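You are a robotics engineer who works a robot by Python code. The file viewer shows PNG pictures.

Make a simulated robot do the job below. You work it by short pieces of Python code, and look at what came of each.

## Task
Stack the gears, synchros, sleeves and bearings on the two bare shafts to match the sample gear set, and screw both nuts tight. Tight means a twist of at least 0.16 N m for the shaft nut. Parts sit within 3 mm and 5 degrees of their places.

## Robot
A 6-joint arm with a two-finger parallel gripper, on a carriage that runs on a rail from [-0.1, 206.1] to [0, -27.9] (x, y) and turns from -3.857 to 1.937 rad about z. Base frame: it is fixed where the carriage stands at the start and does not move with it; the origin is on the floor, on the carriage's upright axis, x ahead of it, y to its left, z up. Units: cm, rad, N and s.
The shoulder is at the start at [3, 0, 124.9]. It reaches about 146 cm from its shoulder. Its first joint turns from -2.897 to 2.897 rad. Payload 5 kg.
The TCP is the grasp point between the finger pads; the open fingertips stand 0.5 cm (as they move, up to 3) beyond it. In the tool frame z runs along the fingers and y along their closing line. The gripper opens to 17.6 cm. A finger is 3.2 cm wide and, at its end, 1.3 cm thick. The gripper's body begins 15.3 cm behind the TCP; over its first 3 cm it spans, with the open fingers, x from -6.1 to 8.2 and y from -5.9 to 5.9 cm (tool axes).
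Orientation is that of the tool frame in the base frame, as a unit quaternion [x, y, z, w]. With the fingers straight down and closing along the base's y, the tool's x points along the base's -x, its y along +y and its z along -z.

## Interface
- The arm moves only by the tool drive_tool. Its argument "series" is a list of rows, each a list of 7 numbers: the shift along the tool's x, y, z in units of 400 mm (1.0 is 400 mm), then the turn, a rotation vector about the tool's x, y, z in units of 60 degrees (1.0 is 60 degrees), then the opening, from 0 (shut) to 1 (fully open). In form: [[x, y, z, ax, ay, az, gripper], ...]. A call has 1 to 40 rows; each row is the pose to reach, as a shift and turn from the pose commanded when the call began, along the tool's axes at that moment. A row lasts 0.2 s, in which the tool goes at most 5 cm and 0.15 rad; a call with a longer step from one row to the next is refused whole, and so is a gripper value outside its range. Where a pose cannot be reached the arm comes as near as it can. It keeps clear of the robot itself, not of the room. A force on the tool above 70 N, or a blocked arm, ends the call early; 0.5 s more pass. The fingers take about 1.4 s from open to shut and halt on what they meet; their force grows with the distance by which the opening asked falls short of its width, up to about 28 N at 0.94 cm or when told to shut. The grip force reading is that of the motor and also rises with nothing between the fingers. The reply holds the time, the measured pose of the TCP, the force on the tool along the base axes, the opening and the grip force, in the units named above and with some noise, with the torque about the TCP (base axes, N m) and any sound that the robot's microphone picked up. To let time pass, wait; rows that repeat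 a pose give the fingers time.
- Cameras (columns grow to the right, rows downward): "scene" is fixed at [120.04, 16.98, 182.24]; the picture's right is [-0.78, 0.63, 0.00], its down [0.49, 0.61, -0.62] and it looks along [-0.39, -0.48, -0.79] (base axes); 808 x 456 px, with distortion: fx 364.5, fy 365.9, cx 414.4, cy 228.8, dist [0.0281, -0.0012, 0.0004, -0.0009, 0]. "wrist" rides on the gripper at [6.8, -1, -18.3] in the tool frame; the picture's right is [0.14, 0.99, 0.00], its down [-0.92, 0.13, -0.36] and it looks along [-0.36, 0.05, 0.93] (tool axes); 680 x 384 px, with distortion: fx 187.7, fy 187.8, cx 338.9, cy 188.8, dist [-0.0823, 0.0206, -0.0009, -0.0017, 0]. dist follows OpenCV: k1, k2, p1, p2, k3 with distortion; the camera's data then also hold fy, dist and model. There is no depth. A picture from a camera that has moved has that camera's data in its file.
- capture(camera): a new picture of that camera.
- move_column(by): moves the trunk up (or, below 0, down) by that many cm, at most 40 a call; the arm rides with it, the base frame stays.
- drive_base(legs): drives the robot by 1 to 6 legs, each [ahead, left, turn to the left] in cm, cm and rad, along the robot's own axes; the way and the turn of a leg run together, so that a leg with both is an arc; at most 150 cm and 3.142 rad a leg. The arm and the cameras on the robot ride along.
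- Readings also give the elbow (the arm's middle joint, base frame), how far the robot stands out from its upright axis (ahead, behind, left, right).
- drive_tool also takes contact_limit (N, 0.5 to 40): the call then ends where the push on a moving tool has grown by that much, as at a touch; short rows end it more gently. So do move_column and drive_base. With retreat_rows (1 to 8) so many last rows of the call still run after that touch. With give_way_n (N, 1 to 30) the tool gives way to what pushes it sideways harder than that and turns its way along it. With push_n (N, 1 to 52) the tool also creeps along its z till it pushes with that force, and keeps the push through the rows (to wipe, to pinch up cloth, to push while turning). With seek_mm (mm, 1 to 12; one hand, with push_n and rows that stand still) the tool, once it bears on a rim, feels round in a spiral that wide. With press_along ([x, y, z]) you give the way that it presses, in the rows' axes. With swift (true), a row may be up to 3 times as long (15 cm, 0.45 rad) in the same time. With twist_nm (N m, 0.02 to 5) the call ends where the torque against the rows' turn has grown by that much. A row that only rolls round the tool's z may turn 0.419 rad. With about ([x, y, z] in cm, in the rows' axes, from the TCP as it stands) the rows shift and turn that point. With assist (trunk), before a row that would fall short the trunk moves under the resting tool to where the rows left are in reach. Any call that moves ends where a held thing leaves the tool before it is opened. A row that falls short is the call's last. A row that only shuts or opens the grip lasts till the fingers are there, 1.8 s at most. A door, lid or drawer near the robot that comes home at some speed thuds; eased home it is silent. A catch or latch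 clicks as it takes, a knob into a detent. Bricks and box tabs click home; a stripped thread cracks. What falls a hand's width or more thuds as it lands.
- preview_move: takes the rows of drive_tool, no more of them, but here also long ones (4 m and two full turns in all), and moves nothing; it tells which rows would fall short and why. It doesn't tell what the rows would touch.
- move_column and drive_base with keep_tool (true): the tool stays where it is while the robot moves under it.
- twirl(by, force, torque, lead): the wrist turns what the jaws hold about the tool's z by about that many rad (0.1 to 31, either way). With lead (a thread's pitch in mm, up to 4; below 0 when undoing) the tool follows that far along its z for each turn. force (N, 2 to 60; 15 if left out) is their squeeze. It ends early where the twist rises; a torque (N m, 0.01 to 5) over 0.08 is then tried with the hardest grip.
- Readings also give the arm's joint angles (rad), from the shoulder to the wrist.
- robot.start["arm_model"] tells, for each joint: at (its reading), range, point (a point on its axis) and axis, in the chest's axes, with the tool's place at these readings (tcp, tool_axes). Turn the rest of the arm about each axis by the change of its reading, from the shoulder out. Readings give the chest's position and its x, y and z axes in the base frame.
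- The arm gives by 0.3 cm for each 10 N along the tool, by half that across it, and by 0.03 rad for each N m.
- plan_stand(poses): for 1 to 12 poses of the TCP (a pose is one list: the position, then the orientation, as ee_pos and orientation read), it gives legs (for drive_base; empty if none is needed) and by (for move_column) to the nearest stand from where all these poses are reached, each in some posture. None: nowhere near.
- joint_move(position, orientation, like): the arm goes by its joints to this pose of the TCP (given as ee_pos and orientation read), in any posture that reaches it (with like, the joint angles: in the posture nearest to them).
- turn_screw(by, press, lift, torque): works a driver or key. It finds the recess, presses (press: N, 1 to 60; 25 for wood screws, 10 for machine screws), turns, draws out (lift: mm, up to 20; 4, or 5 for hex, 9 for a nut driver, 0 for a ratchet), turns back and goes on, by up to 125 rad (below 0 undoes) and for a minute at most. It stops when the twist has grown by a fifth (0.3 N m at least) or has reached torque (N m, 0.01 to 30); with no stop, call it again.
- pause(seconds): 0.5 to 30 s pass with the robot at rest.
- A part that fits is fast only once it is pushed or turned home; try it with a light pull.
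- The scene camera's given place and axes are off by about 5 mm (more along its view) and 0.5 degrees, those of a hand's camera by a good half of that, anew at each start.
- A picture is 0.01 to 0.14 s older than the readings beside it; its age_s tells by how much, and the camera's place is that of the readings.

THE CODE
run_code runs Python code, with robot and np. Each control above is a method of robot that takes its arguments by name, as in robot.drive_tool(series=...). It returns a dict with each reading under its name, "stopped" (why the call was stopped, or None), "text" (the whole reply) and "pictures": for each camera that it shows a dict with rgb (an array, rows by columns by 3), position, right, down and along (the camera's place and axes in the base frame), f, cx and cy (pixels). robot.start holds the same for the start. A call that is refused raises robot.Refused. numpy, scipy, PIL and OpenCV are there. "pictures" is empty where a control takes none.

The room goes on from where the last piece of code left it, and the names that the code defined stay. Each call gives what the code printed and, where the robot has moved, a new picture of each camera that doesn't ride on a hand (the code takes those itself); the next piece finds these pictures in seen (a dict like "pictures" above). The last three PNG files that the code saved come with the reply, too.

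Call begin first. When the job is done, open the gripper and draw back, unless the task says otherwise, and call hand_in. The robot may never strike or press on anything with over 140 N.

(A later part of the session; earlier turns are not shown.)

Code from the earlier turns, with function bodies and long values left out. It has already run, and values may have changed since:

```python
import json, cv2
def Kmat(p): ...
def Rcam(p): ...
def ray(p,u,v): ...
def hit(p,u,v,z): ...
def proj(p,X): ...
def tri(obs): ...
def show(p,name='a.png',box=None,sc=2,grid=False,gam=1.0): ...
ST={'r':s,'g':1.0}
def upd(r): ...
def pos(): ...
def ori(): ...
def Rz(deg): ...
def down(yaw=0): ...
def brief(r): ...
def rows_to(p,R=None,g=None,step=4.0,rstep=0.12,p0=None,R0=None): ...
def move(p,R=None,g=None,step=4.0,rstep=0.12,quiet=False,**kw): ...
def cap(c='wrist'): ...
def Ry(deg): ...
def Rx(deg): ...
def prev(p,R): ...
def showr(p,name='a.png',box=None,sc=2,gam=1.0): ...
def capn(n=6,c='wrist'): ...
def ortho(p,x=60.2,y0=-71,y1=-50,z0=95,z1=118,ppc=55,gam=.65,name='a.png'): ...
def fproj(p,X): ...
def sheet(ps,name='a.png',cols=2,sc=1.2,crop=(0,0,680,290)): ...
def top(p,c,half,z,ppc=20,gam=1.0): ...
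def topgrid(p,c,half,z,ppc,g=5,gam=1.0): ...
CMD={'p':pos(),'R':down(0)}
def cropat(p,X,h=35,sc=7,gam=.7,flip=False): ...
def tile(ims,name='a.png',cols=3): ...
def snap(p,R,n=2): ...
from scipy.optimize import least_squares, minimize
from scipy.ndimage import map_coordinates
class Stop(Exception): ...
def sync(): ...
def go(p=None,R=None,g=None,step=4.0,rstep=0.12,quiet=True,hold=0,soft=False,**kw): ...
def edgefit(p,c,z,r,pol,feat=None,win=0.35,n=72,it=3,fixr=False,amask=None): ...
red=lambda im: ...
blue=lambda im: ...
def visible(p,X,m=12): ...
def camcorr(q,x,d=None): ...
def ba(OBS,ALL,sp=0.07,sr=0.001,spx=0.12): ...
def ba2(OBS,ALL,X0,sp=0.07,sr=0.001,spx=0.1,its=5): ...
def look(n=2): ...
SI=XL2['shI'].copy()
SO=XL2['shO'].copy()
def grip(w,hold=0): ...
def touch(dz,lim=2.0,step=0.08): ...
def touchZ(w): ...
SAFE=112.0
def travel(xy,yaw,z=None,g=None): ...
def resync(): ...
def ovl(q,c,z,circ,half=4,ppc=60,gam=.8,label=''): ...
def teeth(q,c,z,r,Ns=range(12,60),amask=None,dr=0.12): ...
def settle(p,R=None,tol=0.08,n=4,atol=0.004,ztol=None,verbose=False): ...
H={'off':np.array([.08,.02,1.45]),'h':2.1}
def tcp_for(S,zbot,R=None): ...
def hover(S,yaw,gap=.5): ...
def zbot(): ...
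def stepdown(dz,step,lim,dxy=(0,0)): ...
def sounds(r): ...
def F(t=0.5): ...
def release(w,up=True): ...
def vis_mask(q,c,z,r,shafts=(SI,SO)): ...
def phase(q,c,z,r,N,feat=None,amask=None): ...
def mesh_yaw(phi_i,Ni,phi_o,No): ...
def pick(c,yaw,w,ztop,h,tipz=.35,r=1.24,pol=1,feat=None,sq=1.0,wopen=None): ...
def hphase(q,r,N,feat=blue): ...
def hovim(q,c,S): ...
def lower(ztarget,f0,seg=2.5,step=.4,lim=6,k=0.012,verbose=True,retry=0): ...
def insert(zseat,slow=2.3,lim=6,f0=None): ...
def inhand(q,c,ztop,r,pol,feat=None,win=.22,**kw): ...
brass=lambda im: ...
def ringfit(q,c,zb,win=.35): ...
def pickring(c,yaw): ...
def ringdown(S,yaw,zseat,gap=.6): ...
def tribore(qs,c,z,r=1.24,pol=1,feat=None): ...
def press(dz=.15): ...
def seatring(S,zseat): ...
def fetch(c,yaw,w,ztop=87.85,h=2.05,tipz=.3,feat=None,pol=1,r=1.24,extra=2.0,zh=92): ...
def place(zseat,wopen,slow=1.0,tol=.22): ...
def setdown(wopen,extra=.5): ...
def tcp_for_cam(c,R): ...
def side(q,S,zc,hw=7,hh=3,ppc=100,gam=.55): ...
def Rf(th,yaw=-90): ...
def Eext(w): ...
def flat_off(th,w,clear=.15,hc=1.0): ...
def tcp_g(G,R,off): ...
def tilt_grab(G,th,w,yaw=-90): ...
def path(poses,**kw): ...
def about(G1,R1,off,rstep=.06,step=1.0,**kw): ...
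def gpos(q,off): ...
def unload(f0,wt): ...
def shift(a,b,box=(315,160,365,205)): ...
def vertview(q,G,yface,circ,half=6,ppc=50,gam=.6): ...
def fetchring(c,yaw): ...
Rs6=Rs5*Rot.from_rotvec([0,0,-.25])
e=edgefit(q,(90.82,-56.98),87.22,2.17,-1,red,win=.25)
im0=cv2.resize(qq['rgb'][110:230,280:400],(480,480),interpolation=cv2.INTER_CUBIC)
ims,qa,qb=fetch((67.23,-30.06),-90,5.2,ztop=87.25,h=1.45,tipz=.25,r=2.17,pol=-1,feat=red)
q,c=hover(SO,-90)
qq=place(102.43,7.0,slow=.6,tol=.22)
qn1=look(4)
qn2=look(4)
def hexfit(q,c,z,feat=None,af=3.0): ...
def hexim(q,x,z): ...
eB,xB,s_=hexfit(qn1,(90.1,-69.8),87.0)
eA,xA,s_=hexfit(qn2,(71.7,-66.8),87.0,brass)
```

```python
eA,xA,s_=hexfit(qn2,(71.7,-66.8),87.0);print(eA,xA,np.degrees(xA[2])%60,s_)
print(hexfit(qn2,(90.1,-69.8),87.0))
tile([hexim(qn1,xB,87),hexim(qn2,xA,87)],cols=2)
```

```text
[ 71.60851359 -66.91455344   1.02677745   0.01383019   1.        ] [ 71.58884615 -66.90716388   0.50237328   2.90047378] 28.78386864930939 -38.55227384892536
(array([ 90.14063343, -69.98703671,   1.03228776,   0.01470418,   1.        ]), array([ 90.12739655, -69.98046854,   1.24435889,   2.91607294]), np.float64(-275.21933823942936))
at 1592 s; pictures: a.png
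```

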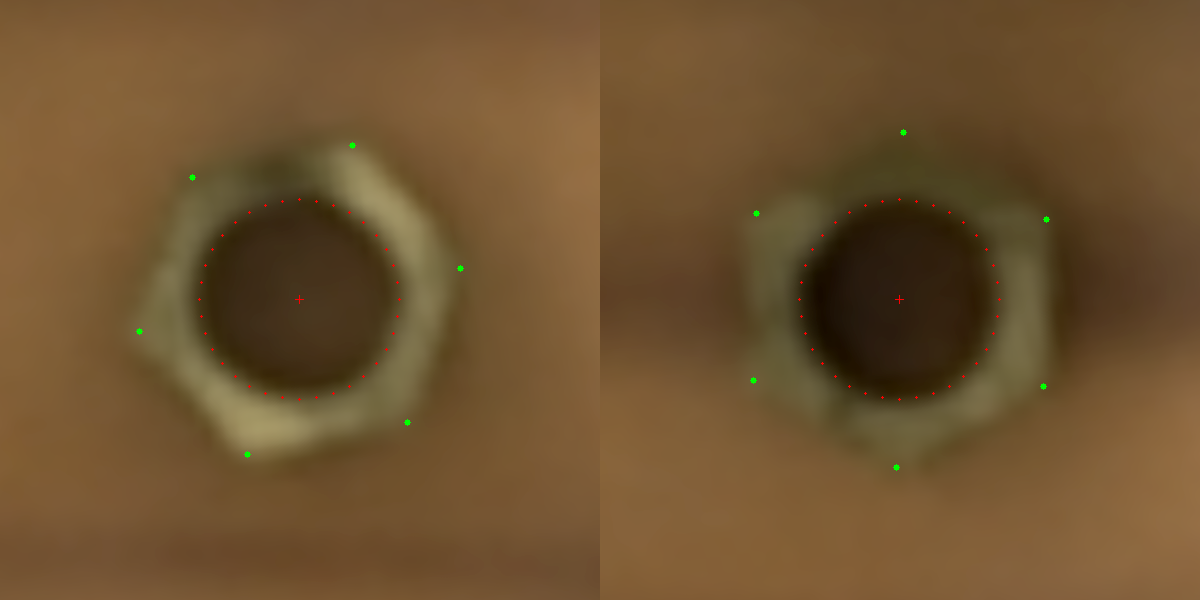

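```python
go([90.2,-70,98],down(0),step=2,g=5/17.6);go([90.2,-70,93],down(101.2))
q=settle([90.2,-69.97,91],down(101.2),n=2,atol=.005)
e,x,_=hexfit(q,(90.2,-69.97),86.95);print(e,x,np.degrees(x[2])%60)
ims,qa,qb=pick((e[:2]+[90.2,-69.97])/2,101.2,2.95,86.95,1.15,tipz=.22,r=1.03)
q,c=hover(SI,101.2)
tile(ims+hovim(q,c,SI),cols=2)
```

```text
[ 90.21995064 -69.92671426   1.0390439    0.01106776   1.        ] [ 90.23074885 -70.02457966   0.12124394   2.7586791 ] 6.946765841524664
t 1607.6 p [90.11, -70.03, 89.21] F [-0.7, 0.9, -0.7] T [0.0, -0.03, 0.03] w 3.0 gf 27.9 stop None 
dF [ 0.1 -0.3  0.2] [-0.02 -0.02 -0.02]
prior [0.02 0.03 2.25]
off [0.05 0.03 2.25] fit [ 90.1  -70.     1.03   0.03   0.88] tcp [ 90.11 -69.95  89.2 ]
lifted dF [-0.  -0.1  0.2] [-0.02 -0.02 -0.02] w 3.0
hover: part at [ 88.11 -44.42 106.66] err [0.12 0.03]
at 1620 s; pictures: scene, a.png
```

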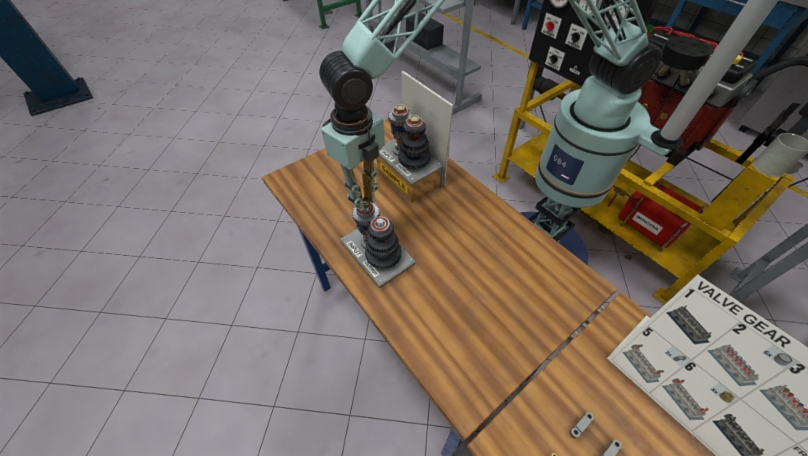

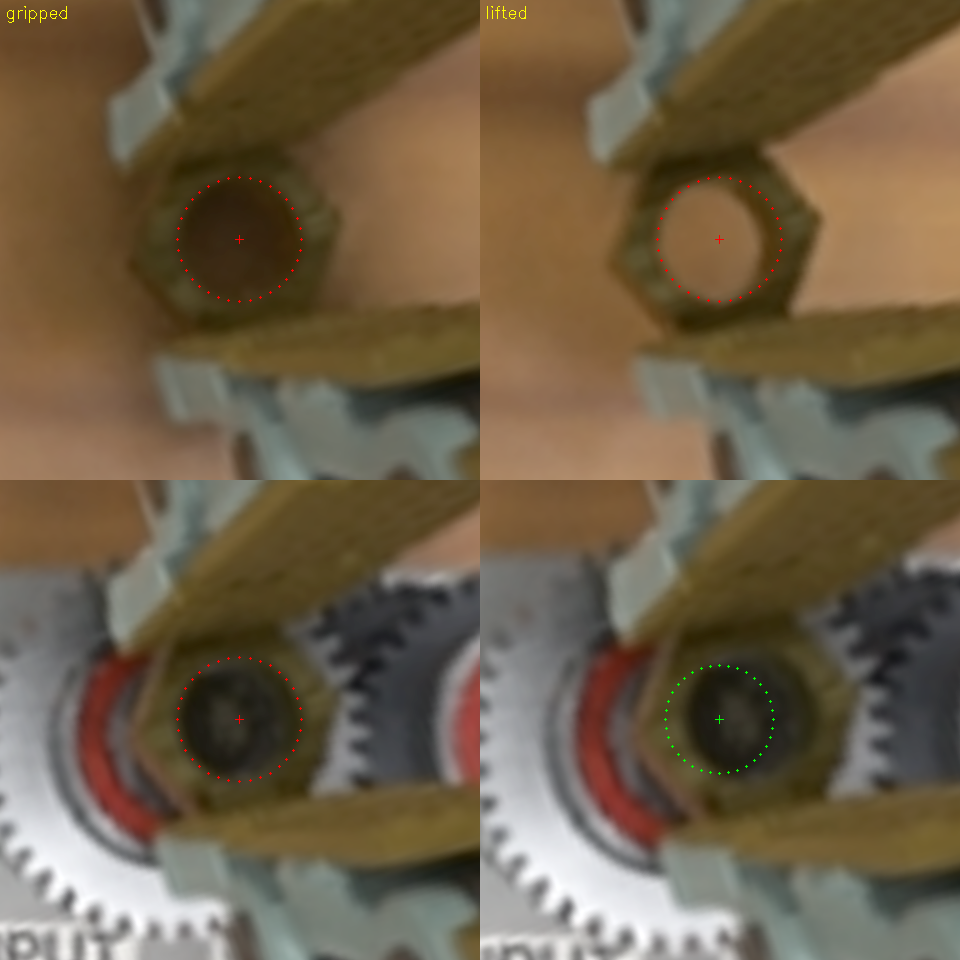

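```python
SI[:2]=[87.95,-44.44];SO[:2]=[87.95,-37.24]
def nutstart(S,yaw):
    R=down(yaw);go(CMD['p']+[0,0,.3]);q=settle(tcp_for(S,S[2]+.35,R),R,tol=.05,n=5,atol=.005,ztol=.12)
    c=gpos(q,H['off']);print('err',(c[:2]-S[:2]).round(2),'zbot',c[2]-H['h'],ST['r']['joint angles'])
    f0=F(1)[0];H['f0']=f0
    r=stepdown(1.2,.05,4);f,t=F();q=look(2);c=gpos(q,H['off']);print(r['stopped'] is not None,'zbot %.2f'%(c[2]-H['h']),(c[:2]-S[:2]).round(2),(f-f0).round(1),t,sounds(r))
    q,zb,f=press(.12)
    return q
q=nutstart(SI,140);c=gpos(q,H['off'])
tile(hovim(q,c,SI),cols=2)
```

```text
err [ 0.1 -0.1] zbot 105.42148000340178 [0.195, 0.759, 0.0, 1.513, -0.003, 0.873, -2.639]
True zbot 104.52 [-0.04  0.01] [-1.9  1.8  0.3] [ 0.01 -0.01  0.  ] []
press: zbot 104.52 [ 87.91 -44.44] [-3.1  2.6  2.4] [ 0.04  0.   -0.01]
at 1636 s; pictures: scene, a.png
```

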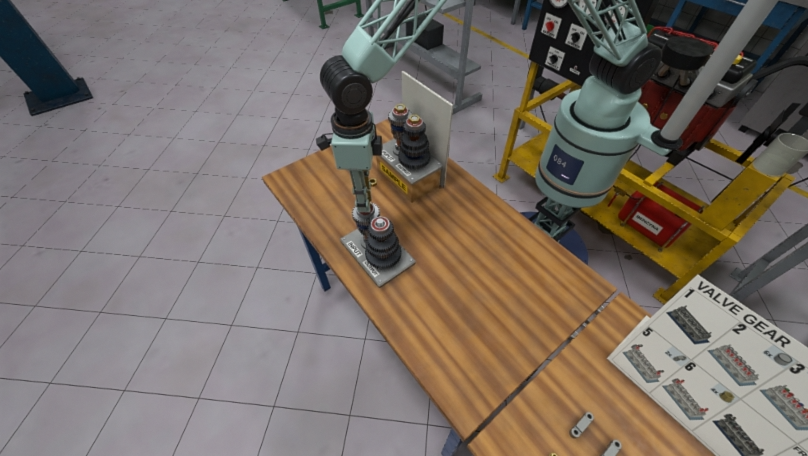

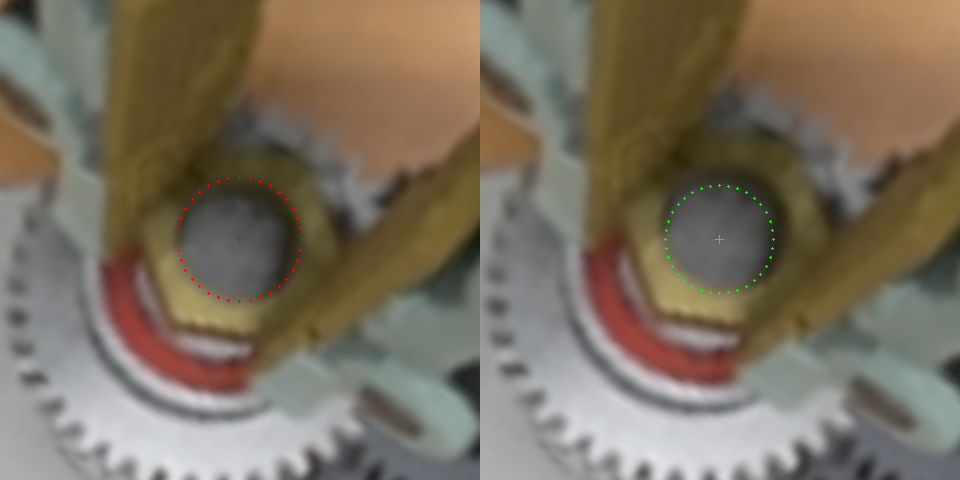

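```python
def yaw_now(): 
    x=CMD['R'].apply([1,0,0]);return np.degrees(np.arctan2(-x[1],-x[0]))
def turnstep(deg,dz,dxy,tw=.12,rstep=.12):
    R0=CMD['R'];R1=Rz(-deg)*R0;off=H['off'];G0=CMD['p']+R0.apply(off)
    n=int(np.ceil(np.radians(abs(deg))/rstep));rows=[]
    for k in range(1,n+1):
        R=Rz(-deg*k/n)*R0;p=G0+np.r_[dxy,-dz]*k/n-R.apply(off)
        rows.append(list(map(float,np.r_[R0.inv().apply(p-CMD['p'])/40,(R0.inv()*R).as_rotvec()/(np.pi/3),ST['g']])))
    r=upd(robot.drive_tool(series=rows,twist_nm=tw))
    if r['stopped']:
        a=(ori()*R0.inv()).as_rotvec()[2];fr=np.clip(-np.degrees(a)/deg,0,1);R=Rz(-deg*fr)*R0;p=G0+np.r_[dxy,-dz]*fr-R.apply(off)
    CMD['p'],CMD['R']=p,R
    return r
def runnut(S,total,lead=.15,push=3):
    f0=H['f0'];f=F()[0]-f0;done=0
    while done<total-1:
        d=min(45,total-done)
        dxy=np.clip(f[:2]*.012,-.08,.08)*(np.abs(f[:2])>1);dz=lead*d/360+np.clip((push-f[2])*.015,-.06,.06)
        r=turnstep(d,dz,dxy);done+=d
        f,t=F();f=f-f0;q=look(1);c=gpos(q,H['off'])
        print('turned',done,'yaw %.0f'%yaw_now(),'zbot %.2f'%(c[2]-H['h']),(c[:2]-S[:2]).round(2),'F',f.round(1),'T',r['torque'],t,'w',r['gripper_width'],'j6',r['joint angles'][-1],r['stopped'],sounds(r))
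        if r['stopped']: return True
    return False
runnut(SI,300)
q=look(3);show(q,'a.png',box=(270,110,410,240),sc=6,gam=.7)
```

```text
turned 45 yaw 95 zbot 104.48 [-0.06  0.04] F [-0.3  0.   3. ] T [-0.03, 0.02, 0.03] [-0.01  0.01 -0.04] w 3.0 j6 -1.854 None []
turned 90 yaw 50 zbot 104.51 [-0.06 -0.02] F [-2.4  1.8  2.8] T [0.03, 0.04, 0.05] [0.04 0.03 0.02] w 3.0 j6 -1.072 None []
turned 135 yaw 5 zbot 104.34 [0.04 0.05] F [1.9 2.7 3.3] T [-0.02, 0.02, 0.03] [-0.02  0.03  0.03] w 3.0 j6 -0.293 None []
turned 180 yaw -40 zbot 104.43 [0.06 0.  ] F [2.1 2.3 0.7] T [0.01, -0.07, 0.04] [ 0.   -0.04 -0.01] w 3.0 j6 0.49 None []
turned 225 yaw -85 zbot 104.39 [ 0.09 -0.05] F [ 0.3 -0.1  2.8] T [-0.09, -0.13, 0.01] [-0.07 -0.12 -0.02] w 3.0 j6 1.283 None []
turned 270 yaw -130 zbot 104.34 [0.12 0.04] F [0.6 0.3 3.6] T [-0.02, -0.03, 0.01] [0.03 0.01 0.  ] w 3.0 j6 2.068 None []
turned 300 yaw -160 zbot 104.28 [-0.05  0.02] F [0.8 0.3 0.8] T [0.04, 0.05, 0.06] [-0.02 -0.02 -0.02] w 3.0 j6 2.592 None []
at 1655 s; pictures: scene, a.png
```

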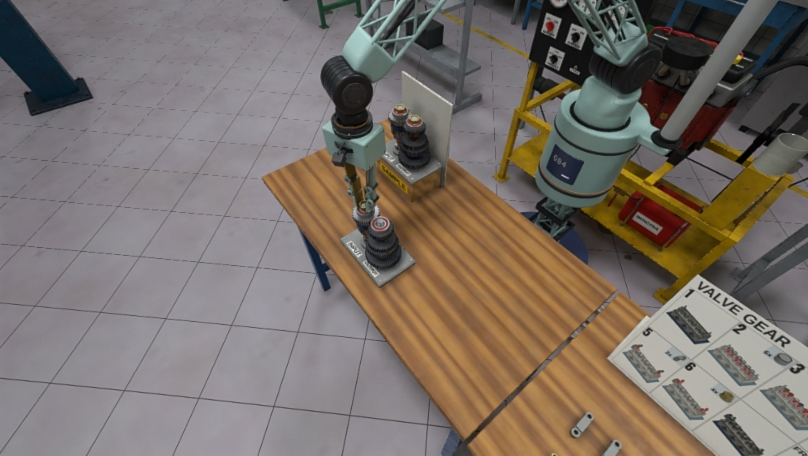

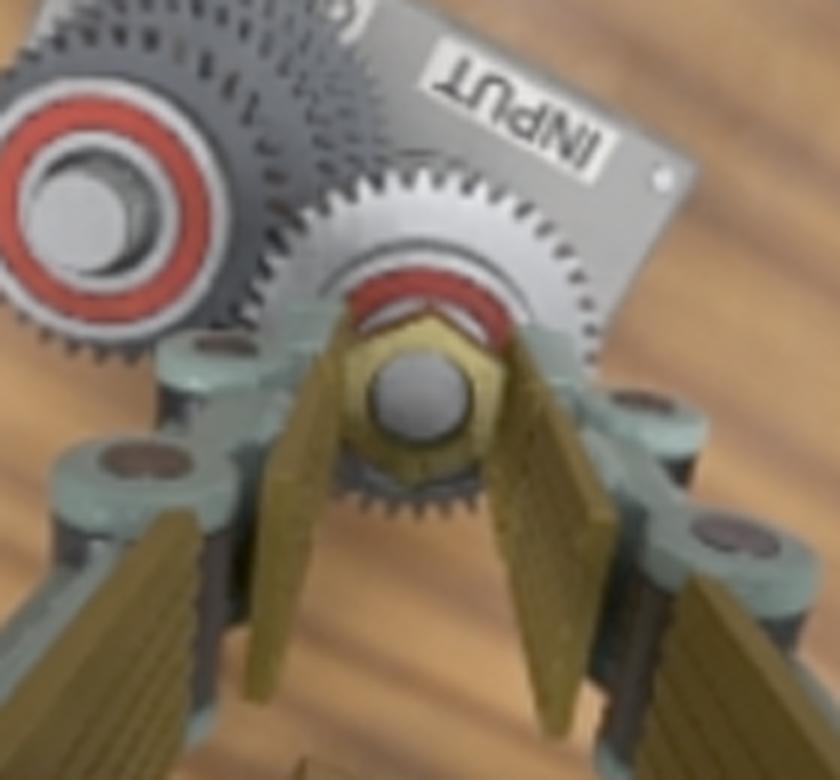

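```python
def pulltest():
    go(CMD['p']+[0,0,.22],step=.1);f,t=F();print('pull',(f-H['f0']).round(1),'zbot %.2f'%zbot());go(CMD['p']-[0,0,.2],step=.1);print('back',(F()[0]-H['f0']).round(1));return (f-H['f0'])[2]
def regrip(S,back=300):
    q=look(2);zt=q['tcp'][2]
    grip(4.6,1)
    y=yaw_now();p=CMD['p'].copy()
    for k in (1,2,3): go(p,down(y+back*k/3),rstep=.3 if False else .14)
    H['off'][:2]=[0.0,0.03]
    R=down(y+back);q=settle(np.r_[S[:2],zt]-R.apply([0,.03,0]),R,tol=.07,n=3,atol=.006,ztol=.1)
    H['f0']=F(1)[0];grip(3.4);r=grip(1.9,2);print('regrip w',r['gripper_width'],(F()[0]-H['f0']).round(1),'zbot %.2f'%zbot())
assert pulltest()<-2
regrip(SI)
runnut(SI,300,lead=.25,push=1.5)
```

```text
pull [ 0.   0.  -2.2] zbot 104.31
back [-0.2  0.1  0.3]
regrip w 3.0 [ 0.5  0.4 -0.3] zbot 104.34
turned 45 yaw 95 zbot 104.33 [ 0.1  -0.02] F [2.  2.4 2.5] T [0.07, 0.0, 0.02] [ 0.03  0.02 -0.01] w 3.0 j6 -1.866 None []
turned 90 yaw 50 zbot 104.31 [ 0.03 -0.03] F [-0.1 -0.1  2.8] T [-0.04, 0.02, 0.0] [ 0.01 -0.02 -0.01] w 3.0 j6 -1.075 None []
turned 135 yaw 5 zbot 104.37 [ 0.03 -0.03] F [0.4 0.3 2.4] T [-0.07, 0.0, 0.06] [0.   0.02 0.01] w 3.0 j6 -0.286 None []
turned 180 yaw -40 zbot 104.32 [ 0.09 -0.01] F [ 2.1 -1.3  5. ] T [0.05, 0.02, 0.02] [-0.01  0.03 -0.03] w 3.0 j6 0.497 None []
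turned 225 yaw -85 zbot 104.16 [-0.01 -0.07] F [0.6 0.9 0.1] T [0.0, 0.01, 0.01] [ 0.03  0.01 -0.02] w 3.0 j6 1.281 None []
turned 270 yaw -130 zbot 104.18 [ 0.06 -0.07] F [1.6 2.  2.6] T [-0.03, 0.0, 0.0] [ 0.02 -0.03  0.  ] w 3.0 j6 2.072 None []
turned 300 yaw -160 zbot 104.18 [ 0.04 -0.05] F [0.4 0.5 2.3] T [0.01, -0.03, 0.02] [ 0.01 -0.03 -0.01] w 3.0 j6 2.599 None []
at 1694 s; pictures: scene
```

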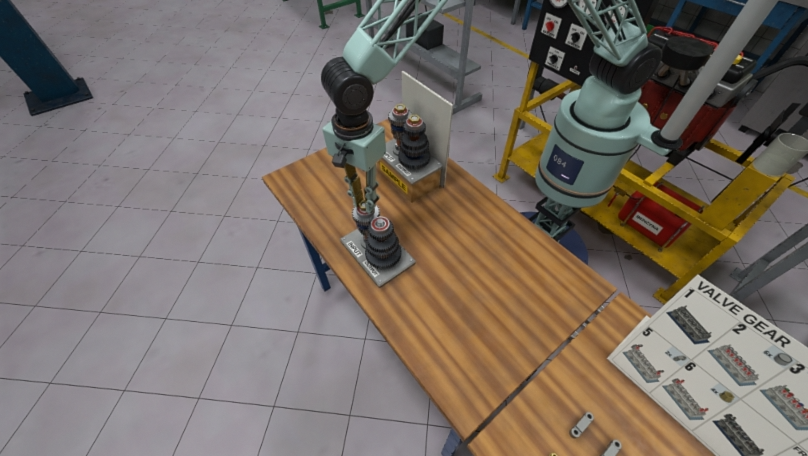

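```python
for i in range(3):
    regrip(SI)
    if runnut(SI,300,lead=.17,push=1.5): break
q=look(3);show(q,'a.png',box=(270,110,410,240),sc=6,gam=.7)
```

```text
regrip w 3.01 [-0.4 -0.2  0.4] zbot 104.25
turned 45 yaw 95 zbot 104.22 [ 0.01 -0.13] F [2.  3.5 0.1] T [0.0, -0.01, 0.0] [ 0.02 -0.01 -0.03] w 3.01 j6 -1.861 None []
turned 90 yaw 50 zbot 104.17 [ 0.02 -0.07] F [0.3 0.6 3.2] T [0.01, 0.02, -0.03] [0.03 0.03 0.  ] w 3.01 j6 -1.077 None []
turned 135 yaw 5 zbot 104.09 [0.04 0.07] F [ 2.1  2.1 -0. ] T [0.05, -0.04, 0.04] [ 0.05 -0.03  0.01] w 3.01 j6 -0.284 None []
turned 180 yaw -40 zbot 104.08 [ 0.06 -0.01] F [1.  1.5 0.5] T [-0.02, 0.03, 0.02] [0.01 0.01 0.  ] w 3.01 j6 0.496 None []
turned 225 yaw -85 zbot 104.09 [-0.   -0.04] F [0.4 0.  0. ] T [0.04, -0.02, 0.02] [ 0.   -0.02 -0.03] w 3.01 j6 1.288 None []
turned 270 yaw -130 zbot 104.12 [ 0.05 -0.  ] F [ 0.5 -0.4  3.1] T [-0.01, 0.08, 0.03] [ 0.    0.   -0.02] w 3.01 j6 2.075 None []
turned 300 yaw -160 zbot 104.02 [ 0.01 -0.01] F [ 0.4 -0.   0.2] T [0.07, 0.06, 0.04] [0.   0.   0.04] w 3.01 j6 2.599 None []
regrip w 3.0 [0.4 0.2 0.2] zbot 104.06
turned 45 yaw 95 zbot 104.04 [0.05 0.04] F [2.  2.9 0.5] T [0.0, 0.01, 0.03] [0.04 0.02 0.01] w 3.0 j6 -1.855 None []
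turned 90 yaw 50 zbot 103.96 [-0.02  0.06] F [-1.7  1.7  0.6] T [0.1, -0.04, -0.03] [ 0.04 -0.04  0.01] w 3.0 j6 -1.073 None []
turned 135 yaw 5 zbot 104.02 [ 0.06 -0.  ] F [ 2.5 -2.1  2.1] T [-0.14, -0.15, 0.04] [0.02 0.   0.06] w 3.0 j6 -0.286 None []
turned 180 yaw -40 zbot 103.98 [-0.01 -0.04] F [ 0.5 -0.1  2.9] T [-0.04, -0.03, 0.02] [ 0.    0.02 -0.01] w 3.0 j6 0.499 None []
turned 225 yaw -85 zbot 103.93 [0.06 0.07] F [1.3 1.9 2.9] T [0.04, -0.02, 0.03] [-0.01 -0.05  0.03] w 3.0 j6 1.286 None []
turned 270 yaw -130 zbot 103.86 [-0.03  0.03] F [-0.2  0.1  0.3] T [0.01, -0.03, -0.03] [ 0.04 -0.02 -0.02] w 3.0 j6 2.075 None []
turned 300 yaw -160 zbot 103.94 [-0.07 -0.04] F [ 2.6 -2.   0.6] T [-0.01, 0.0, 0.02] [-0.01  0.    0.01] w 3.0 j6 2.602 None []
regrip w 2.98 [0.7 0.9 0.4] zbot 103.85
turned 45 yaw 95 zbot 103.81 [0.02 0.02] F [-0.9  3.5  2.3] T [0.02, 0.03, 0.05] [ 0.06 -0.02  0.06] w 2.98 j6 -1.855 None []
turned 90 yaw 50 zbot 103.87 [-0.06 -0.01] F [1.8 2.7 1.9] T [0.03, -0.08, -0.02] [ 0.09 -0.06  0.06] w 2.98 j6 -1.068 None []
turned 135 yaw 5 zbot 103.84 [0.03 0.01] F [2.  3.6 0.7] T [0.03, -0.05, 0.03] [ 0.05 -0.02 -0.03] w 2.98 j6 -0.281 None []
turned 180 yaw -40 zbot 103.75 [0.02 0.02] F [ 0.  -0.2  0. ] T [-0.01, 0.0, 0.05] [0.   0.02 0.  ] w 2.98 j6 0.504 None []
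turned 225 yaw -82 zbot 103.73 [ 0.03 -0.03] F [-0.2  0.   0.3] T [0.01, -0.02, -0.11] [ 0.01 -0.03 -0.1 ] w 2.98 j6 1.236 stopped in row 7: the torque grew by the amount asked; the commanded pose is now the measured one []
at 1794 s; pictures: scene, a.png
```

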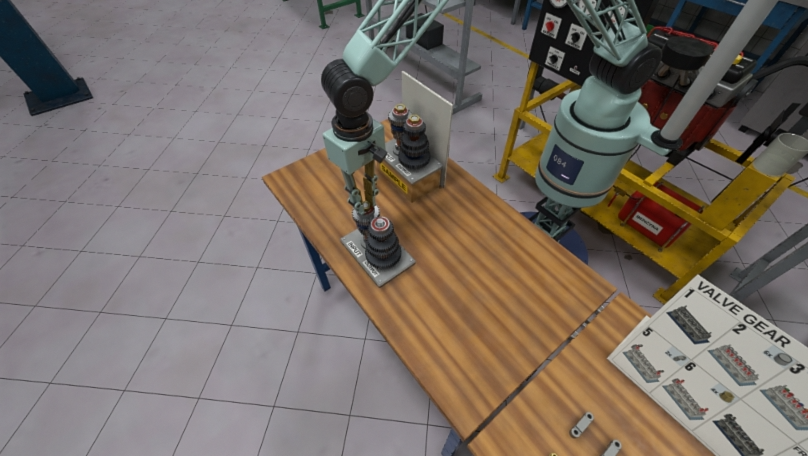

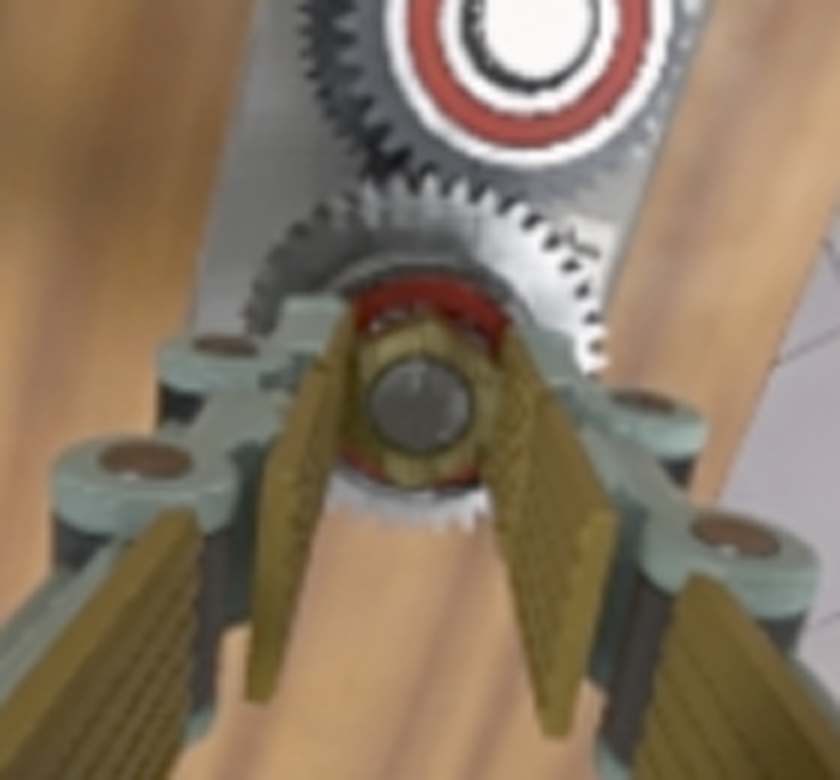

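```python
def Tz(n=5):
    v=[];fs=[]
    for i in range(n):
        f,t=F();v.append(t[2]);fs.append(f)
    return np.mean(v),np.mean(fs,0)
def tighten(target=.28,step=1.5,nmax=30):
    CMD['p']=CMD['p'];
    for i in range(nmax):
        r=turnstep(step,0,np.zeros(2),tw=1.0);t,f=Tz(4)
        y=np.degrees(np.arctan2(*(-ori().apply([1,0,0]))[[1,0]]))
        print('yaw cmd %.1f meas %.1f'%(yaw_now(),y),'Tz %.3f'%t,(f-H['f0']).round(1),'w',ST['r']['gripper_width'],'gf',ST['r']['grip_force'],sounds(r))
        if t>target: return t
print(Tz())
tighten(.27,1.5,20);print(Tz(8))
q=look(3);show(q,'a.png',box=(270,110,410,240),sc=6,gam=.7)
```

```text
(np.float64(-0.1), array([-0.04 ,  0.072,  0.162]))
yaw cmd -83.5 meas -83.0 Tz 0.150 [-0.1  0.1  0.1] w 2.98 gf 27.7 []
yaw cmd -85.0 meas -84.6 Tz 0.165 [0.1 0.1 0. ] w 2.98 gf 27.7 []
yaw cmd -86.5 meas -86.0 Tz 0.153 [-0.  -0.  -0.1] w 2.98 gf 27.5 []
yaw cmd -88.0 meas -87.6 Tz 0.158 [ 0.1 -0.1  0.1] w 2.98 gf 27.6 []
yaw cmd -89.5 meas -89.0 Tz 0.190 [-0.  -0.1  0.2] w 2.98 gf 27.9 []
yaw cmd -91.0 meas -90.5 Tz 0.212 [-0.1 -0.  -0. ] w 2.98 gf 27.4 []
yaw cmd -92.5 meas -91.9 Tz 0.212 [-0.2 -0.1  0.3] w 2.98 gf 28.0 []
yaw cmd -94.0 meas -93.3 Tz 0.230 [0.  0.  0.1] w 2.98 gf 27.6 []
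yaw cmd -95.5 meas -94.8 Tz 0.243 [-0.2 -0.3  0.2] w 2.98 gf 27.4 []
yaw cmd -97.0 meas -96.3 Tz 0.215 [-0.  -0.1  0.1] w 2.98 gf 28.0 []
yaw cmd -98.5 meas -97.7 Tz 0.265 [-0.1 -0.   0.1] w 2.98 gf 27.5 []
yaw cmd -100.0 meas -99.3 Tz 0.253 [ 0.1 -0.1 -0.1] w 2.98 gf 27.5 []
yaw cmd -101.5 meas -100.9 Tz 0.348 [-0.   0.1  0. ] w 3.07 gf 27.6 []
(np.float64(0.30124999999999996), array([-0.0425 , -0.04   ,  0.05625]))
at 1834 s; pictures: scene, a.png
```

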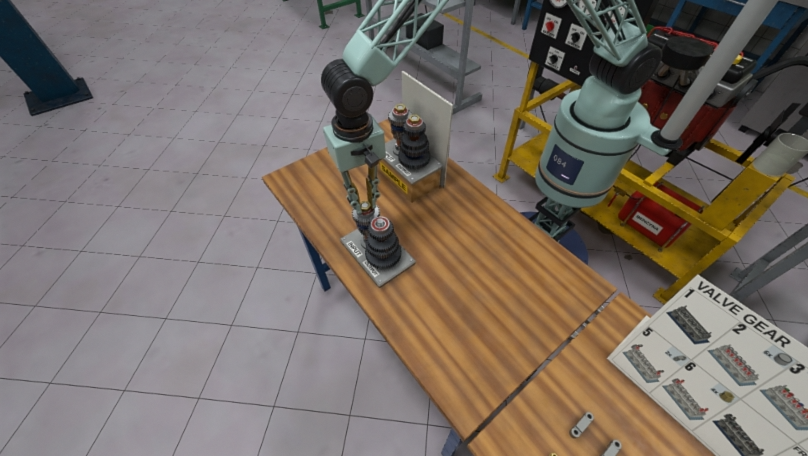

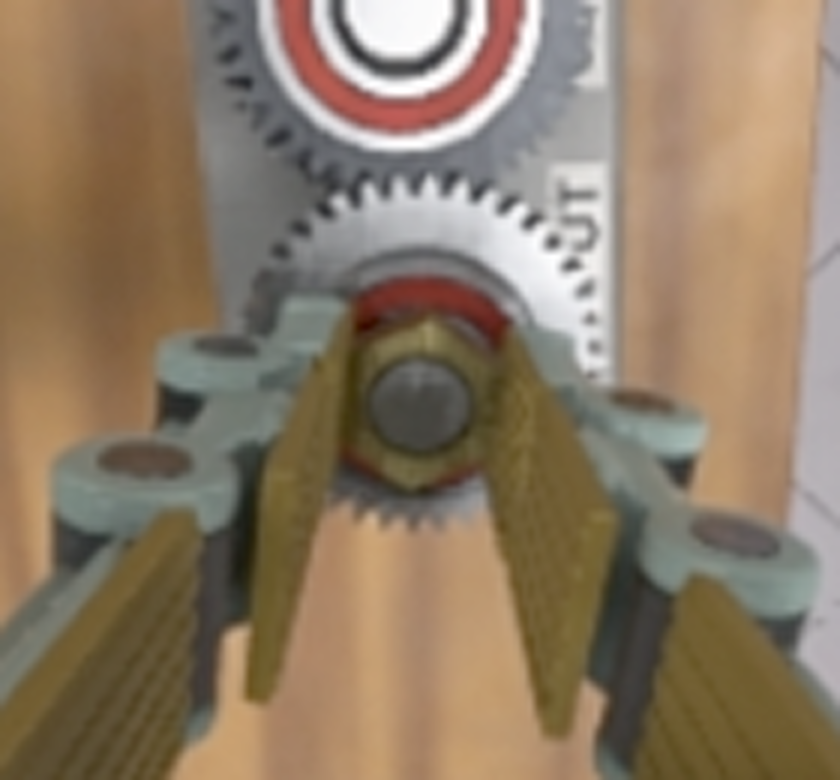

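```python
turnstep(-1.0,0,np.zeros(2),tw=1.0);print(Tz(4))
qq=release(4.8);im0=cv2.resize(qq['rgb'][120:220,290:390],(500,500),interpolation=cv2.INTER_CUBIC)
sync();go([86,-60,SAFE],down(-45));go([82,-67,104],down(-1.3))
N=np.array([71.6,-66.91,86.37]);Rn=Rz(-1.3)*Ry(16)*down(0);on=np.array([-.52,.03,Eext(3)-.18]);pn=tcp_g(N,Rn,on);print(pn)
go(pn+[6,0,6],Rn,step=1.5,rstep=.07);go(pn+[0,0,3],step=.4,contact_limit=5)
q=settle(pn+[0,0,2],Rn,n=2,atol=.006);e=edgefit(q,N,86.95,1.03,1,win=.3);print(e)
tile([im0,ovl(q,e,86.95,[(*e[:3],(255,0,0))],half=5,ppc=50)],cols=2)
qs=capn(3,'scene');u,v=fproj(qs,pos())[0];show(qs,'b.png',box=(u-70,v-90,u+70,v+40),sc=6,gam=.7)
```

```text
(np.float64(-0.0925), array([0.0975, 0.055 , 0.01  ]))
released 4.83 []
[ 71.91544752 -66.94716623  89.35929042]
[ 71.71429143 -66.92797568   1.00067292   0.0214973    1.        ]
at 1853 s; pictures: scene, a.png, b.png
```

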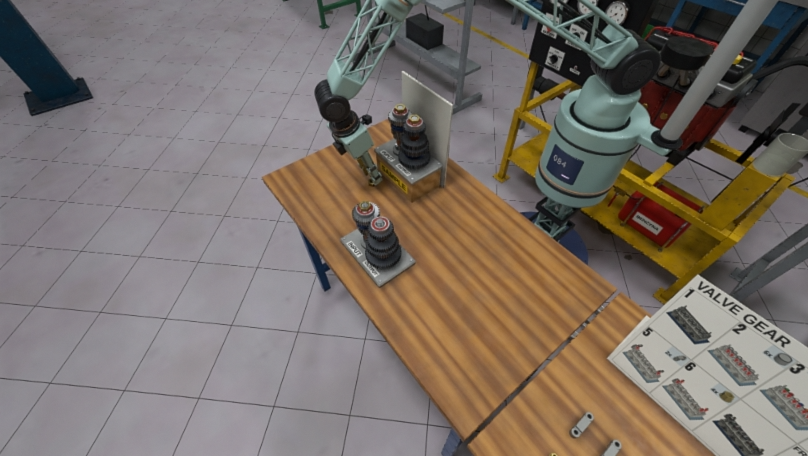

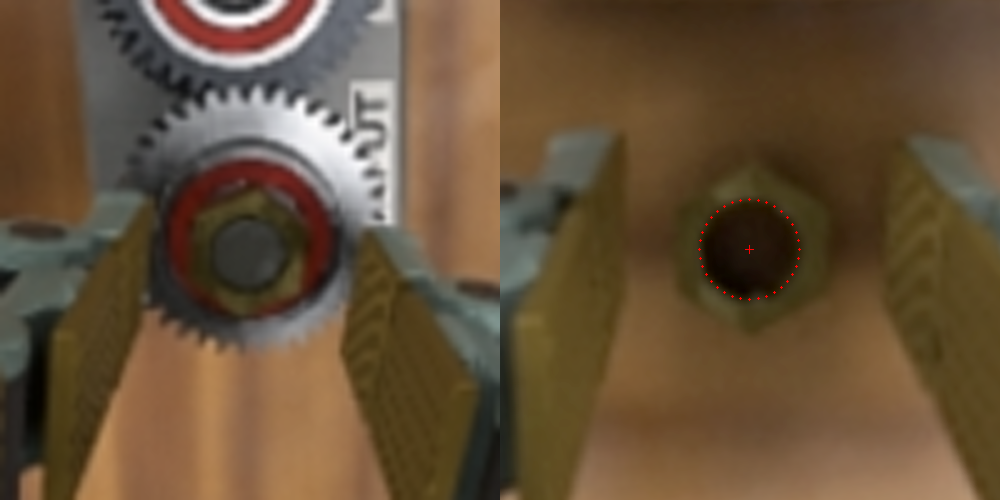

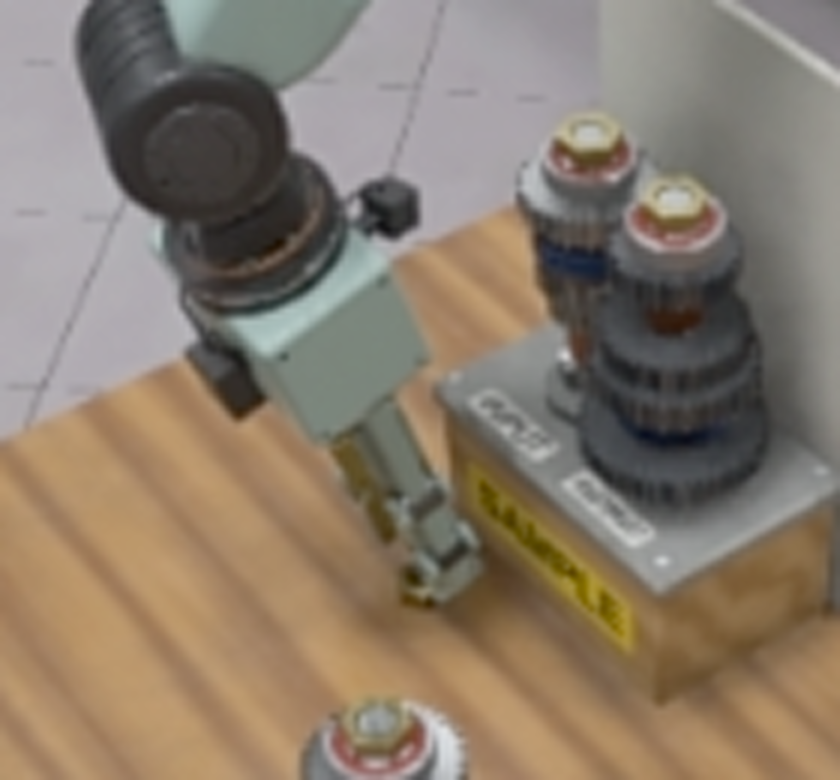

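```python
pn[0]+=.07
go(pn+[0,0,.6],step=.3,contact_limit=5);r=touch(1.3,2.5,.06);q=look(2);dz=q['tcp'][2]-pn[2];print(r['stopped'] is not None,dz);assert r['stopped'] and -.6<dz<.3
pn[2]=q['tcp'][2]+.13
q=settle(pn,Rn,n=2,atol=.008,tol=.12,ztol=.08)
grip(3.4);r=grip(1.9,2);brief(r);q=look(2);e=edgefit(q,N,86.95,1.03,1,win=.3);print(e);og=q['Rt'].inv().apply(np.r_[e[:2],86.37]-q['tcp']);print(og);qa=q
go(CMD['p']+[0,0,1.5],step=.4);qb=look(2);print(ST['r']['gripper_width'])
about([82,-72,87.6],Rn,og,step=1)
q=settle(tcp_g([82,-72,87.0],Rn,og),Rn,n=2,atol=.006,tol=.15)
f0=F()[0];r=touch(1.3,2.5,.06);q=look(2);print(r['stopped'] is not None,gpos(q,og));assert r['stopped']
go(CMD['p']-[0,0,.05]);grip(4.8,1);go(CMD['p']+[0,0,4],step=.7)
go([82,-72,93],down(58.7));q=settle([82,-72,91],down(58.7),n=2,atol=.005)
e,x,_=hexfit(q,(82,-72),86.95);print(e,x,np.degrees(x[2])%60)
tile([cv2.resize(z['rgb'][120:220,290:390],(600,600),interpolation=cv2.INTER_CUBIC) for z in (qb,)]+[hexim(q,x,86.95)],cols=2)
```

```text
True -0.07738302654858842
t 1860.3 p [71.94, -66.95, 89.37] F [0.1, 0.3, 0.0] T [0.01, 0.0, 0.0] w 3.01 gf 27.3 stop None 
[ 71.59022711 -66.89157909   0.99558914   0.03167487   1.        ]
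[-0.49806195  0.0415213   2.98366563]
3.01
True [ 81.97500597 -71.98631515  86.36928955]
[ 82.08127889 -71.90092149   1.07101676   0.01078479   0.79166667] [ 82.09476851 -71.89834806   0.50367705   2.9163544 ] 28.858569434506933
at 1878 s; pictures: scene, a.png
```

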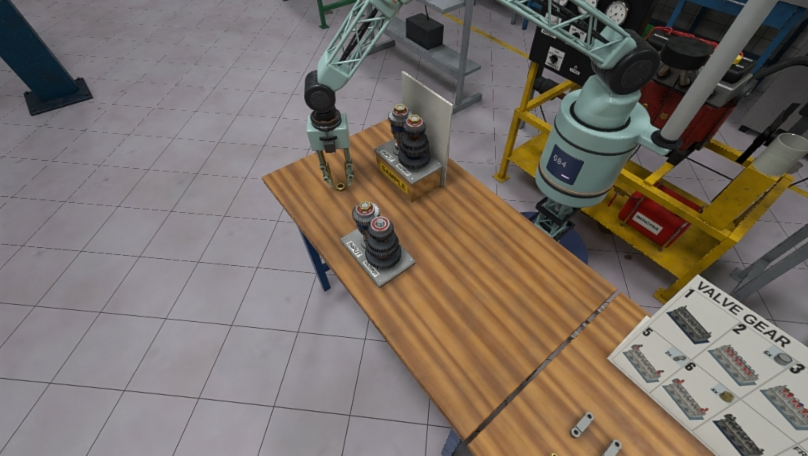

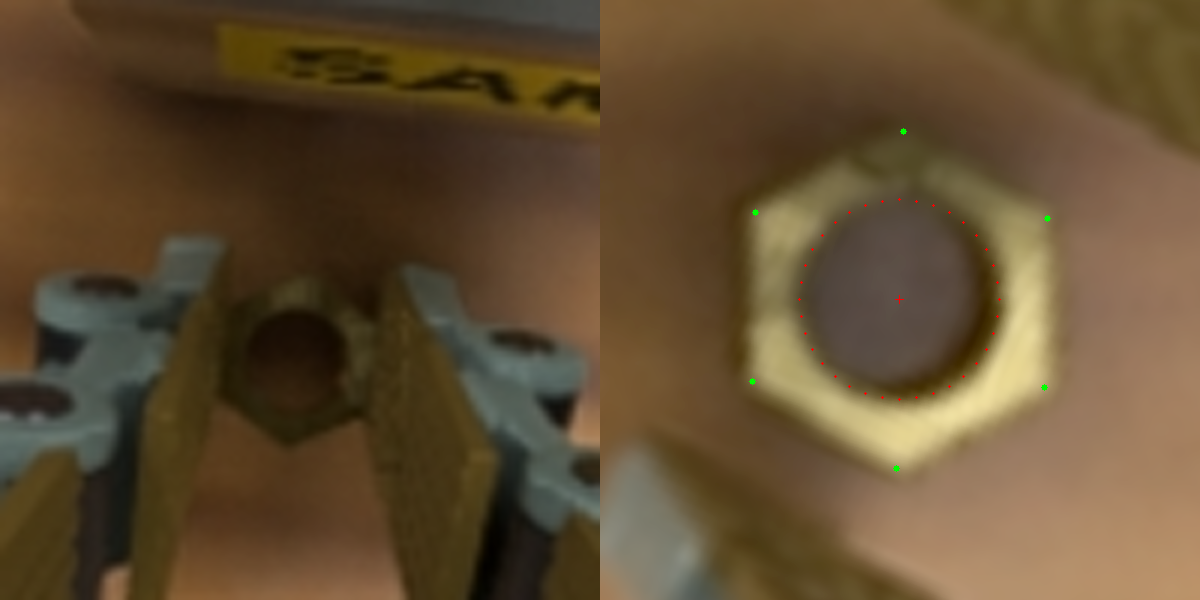

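```python
ims,qa,qb=pick((82.06,-71.93),58.8,2.95,86.95,1.15,tipz=.28,r=1.03)
q,c=hover(SO,100)
ims2=hovim(q,c,SO)
q=nutstart(SO,140);c=gpos(q,H['off'])
tile(ims+[ims2[1],hovim(q,c,SO)[0]],cols=2)
assert c[2]-H['h']<104.75
runnut(SO,300,lead=.17,push=2.5)
```

```text
t 1884.4 p [82.11, -71.93, 89.18] F [-1.3, 0.2, 0.6] T [0.02, 0.02, -0.02] w 3.0 gf 27.1 stop None 
dF [ 0.4 -0.2  0.6] [-0.02 -0.04  0.  ]
fit poor [ 82.0525646  -71.86086436   1.06440581   0.00839474   0.59722222] -> prior
off [0.02 0.03 2.2 ] fit [ 82.03 -71.91   1.03   0.     0.  ] tcp [ 82.06 -71.9   89.15]
lifted dF [ 0.5 -0.2 -0.2] [ 0.    0.01 -0.05] w 3.0
hover: part at [ 87.96 -37.2  106.66] err [0.01 0.04]
err [-0.01 -0.02] zbot 105.28376752782695 [0.115, 0.742, 0.0, 1.553, 0.003, 0.846, -2.562]
True zbot 104.88 [-0.1   0.15] [ 0.4 -1.   0.9] [-0.03 -0.02  0.01] []
press: zbot 104.99 [ 87.84 -37.04] [-0.8  0.3  4.7] [-0.02 -0.04  0.  ]
Traceback (most recent call last):
  File "code102", line 6, in <module>
    assert c[2]-H['h']<104.75
           ^^^^^^^^^^^^^^^^^^
AssertionError
at 1910 s; pictures: scene, a.png
```

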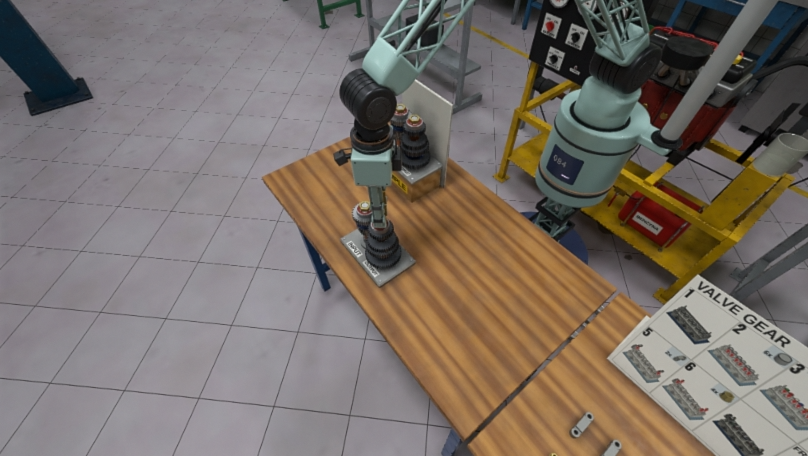

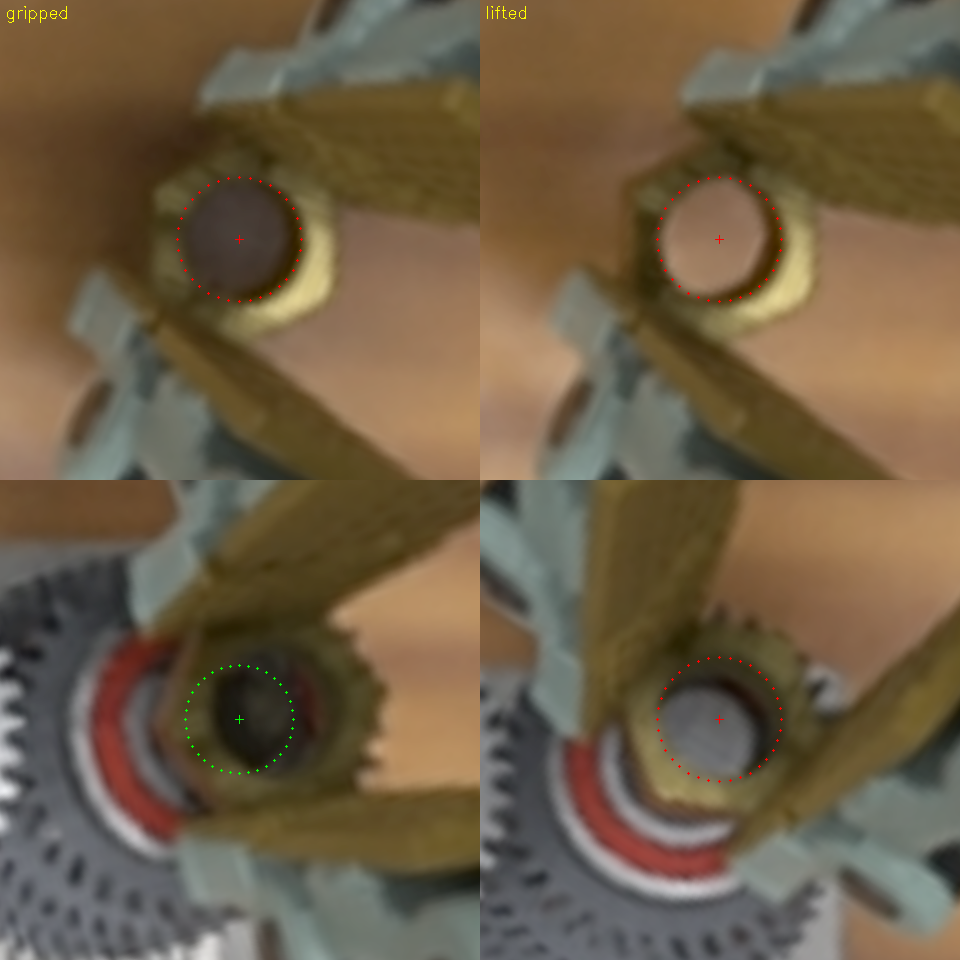

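```python
go(CMD['p']+[0,0,.15]);go(CMD['p']+[.11,-.17,0])
q=look(2);c=gpos(q,H['off']);print((c[:2]-SO[:2]).round(2),c[2]-H['h'],F()[0]-H['f0'])
r=stepdown(.9,.05,4);f,t=F();q=look(2);c=gpos(q,H['off']);print(r['stopped'] is not None,'zbot %.2f'%(c[2]-H['h']),(c[:2]-SO[:2]).round(2),(f-H['f0']).round(1),t)
q,zb,f=press(.12);c=gpos(q,H['off'])
tile(hovim(q,c,SO),cols=2)
```

```text
[ 0.   -0.04] 104.89929946898435 [-0.18  0.24 -0.08]
True zbot 104.55 [ 0.04 -0.02] [-0.5 -0.8  0.2] [0.01 0.04 0.  ]
press: zbot 104.55 [ 87.98 -37.26] [-0.7 -0.6  2.7] [-0.04  0.04 -0.01]
at 1918 s; pictures: scene, a.png
```

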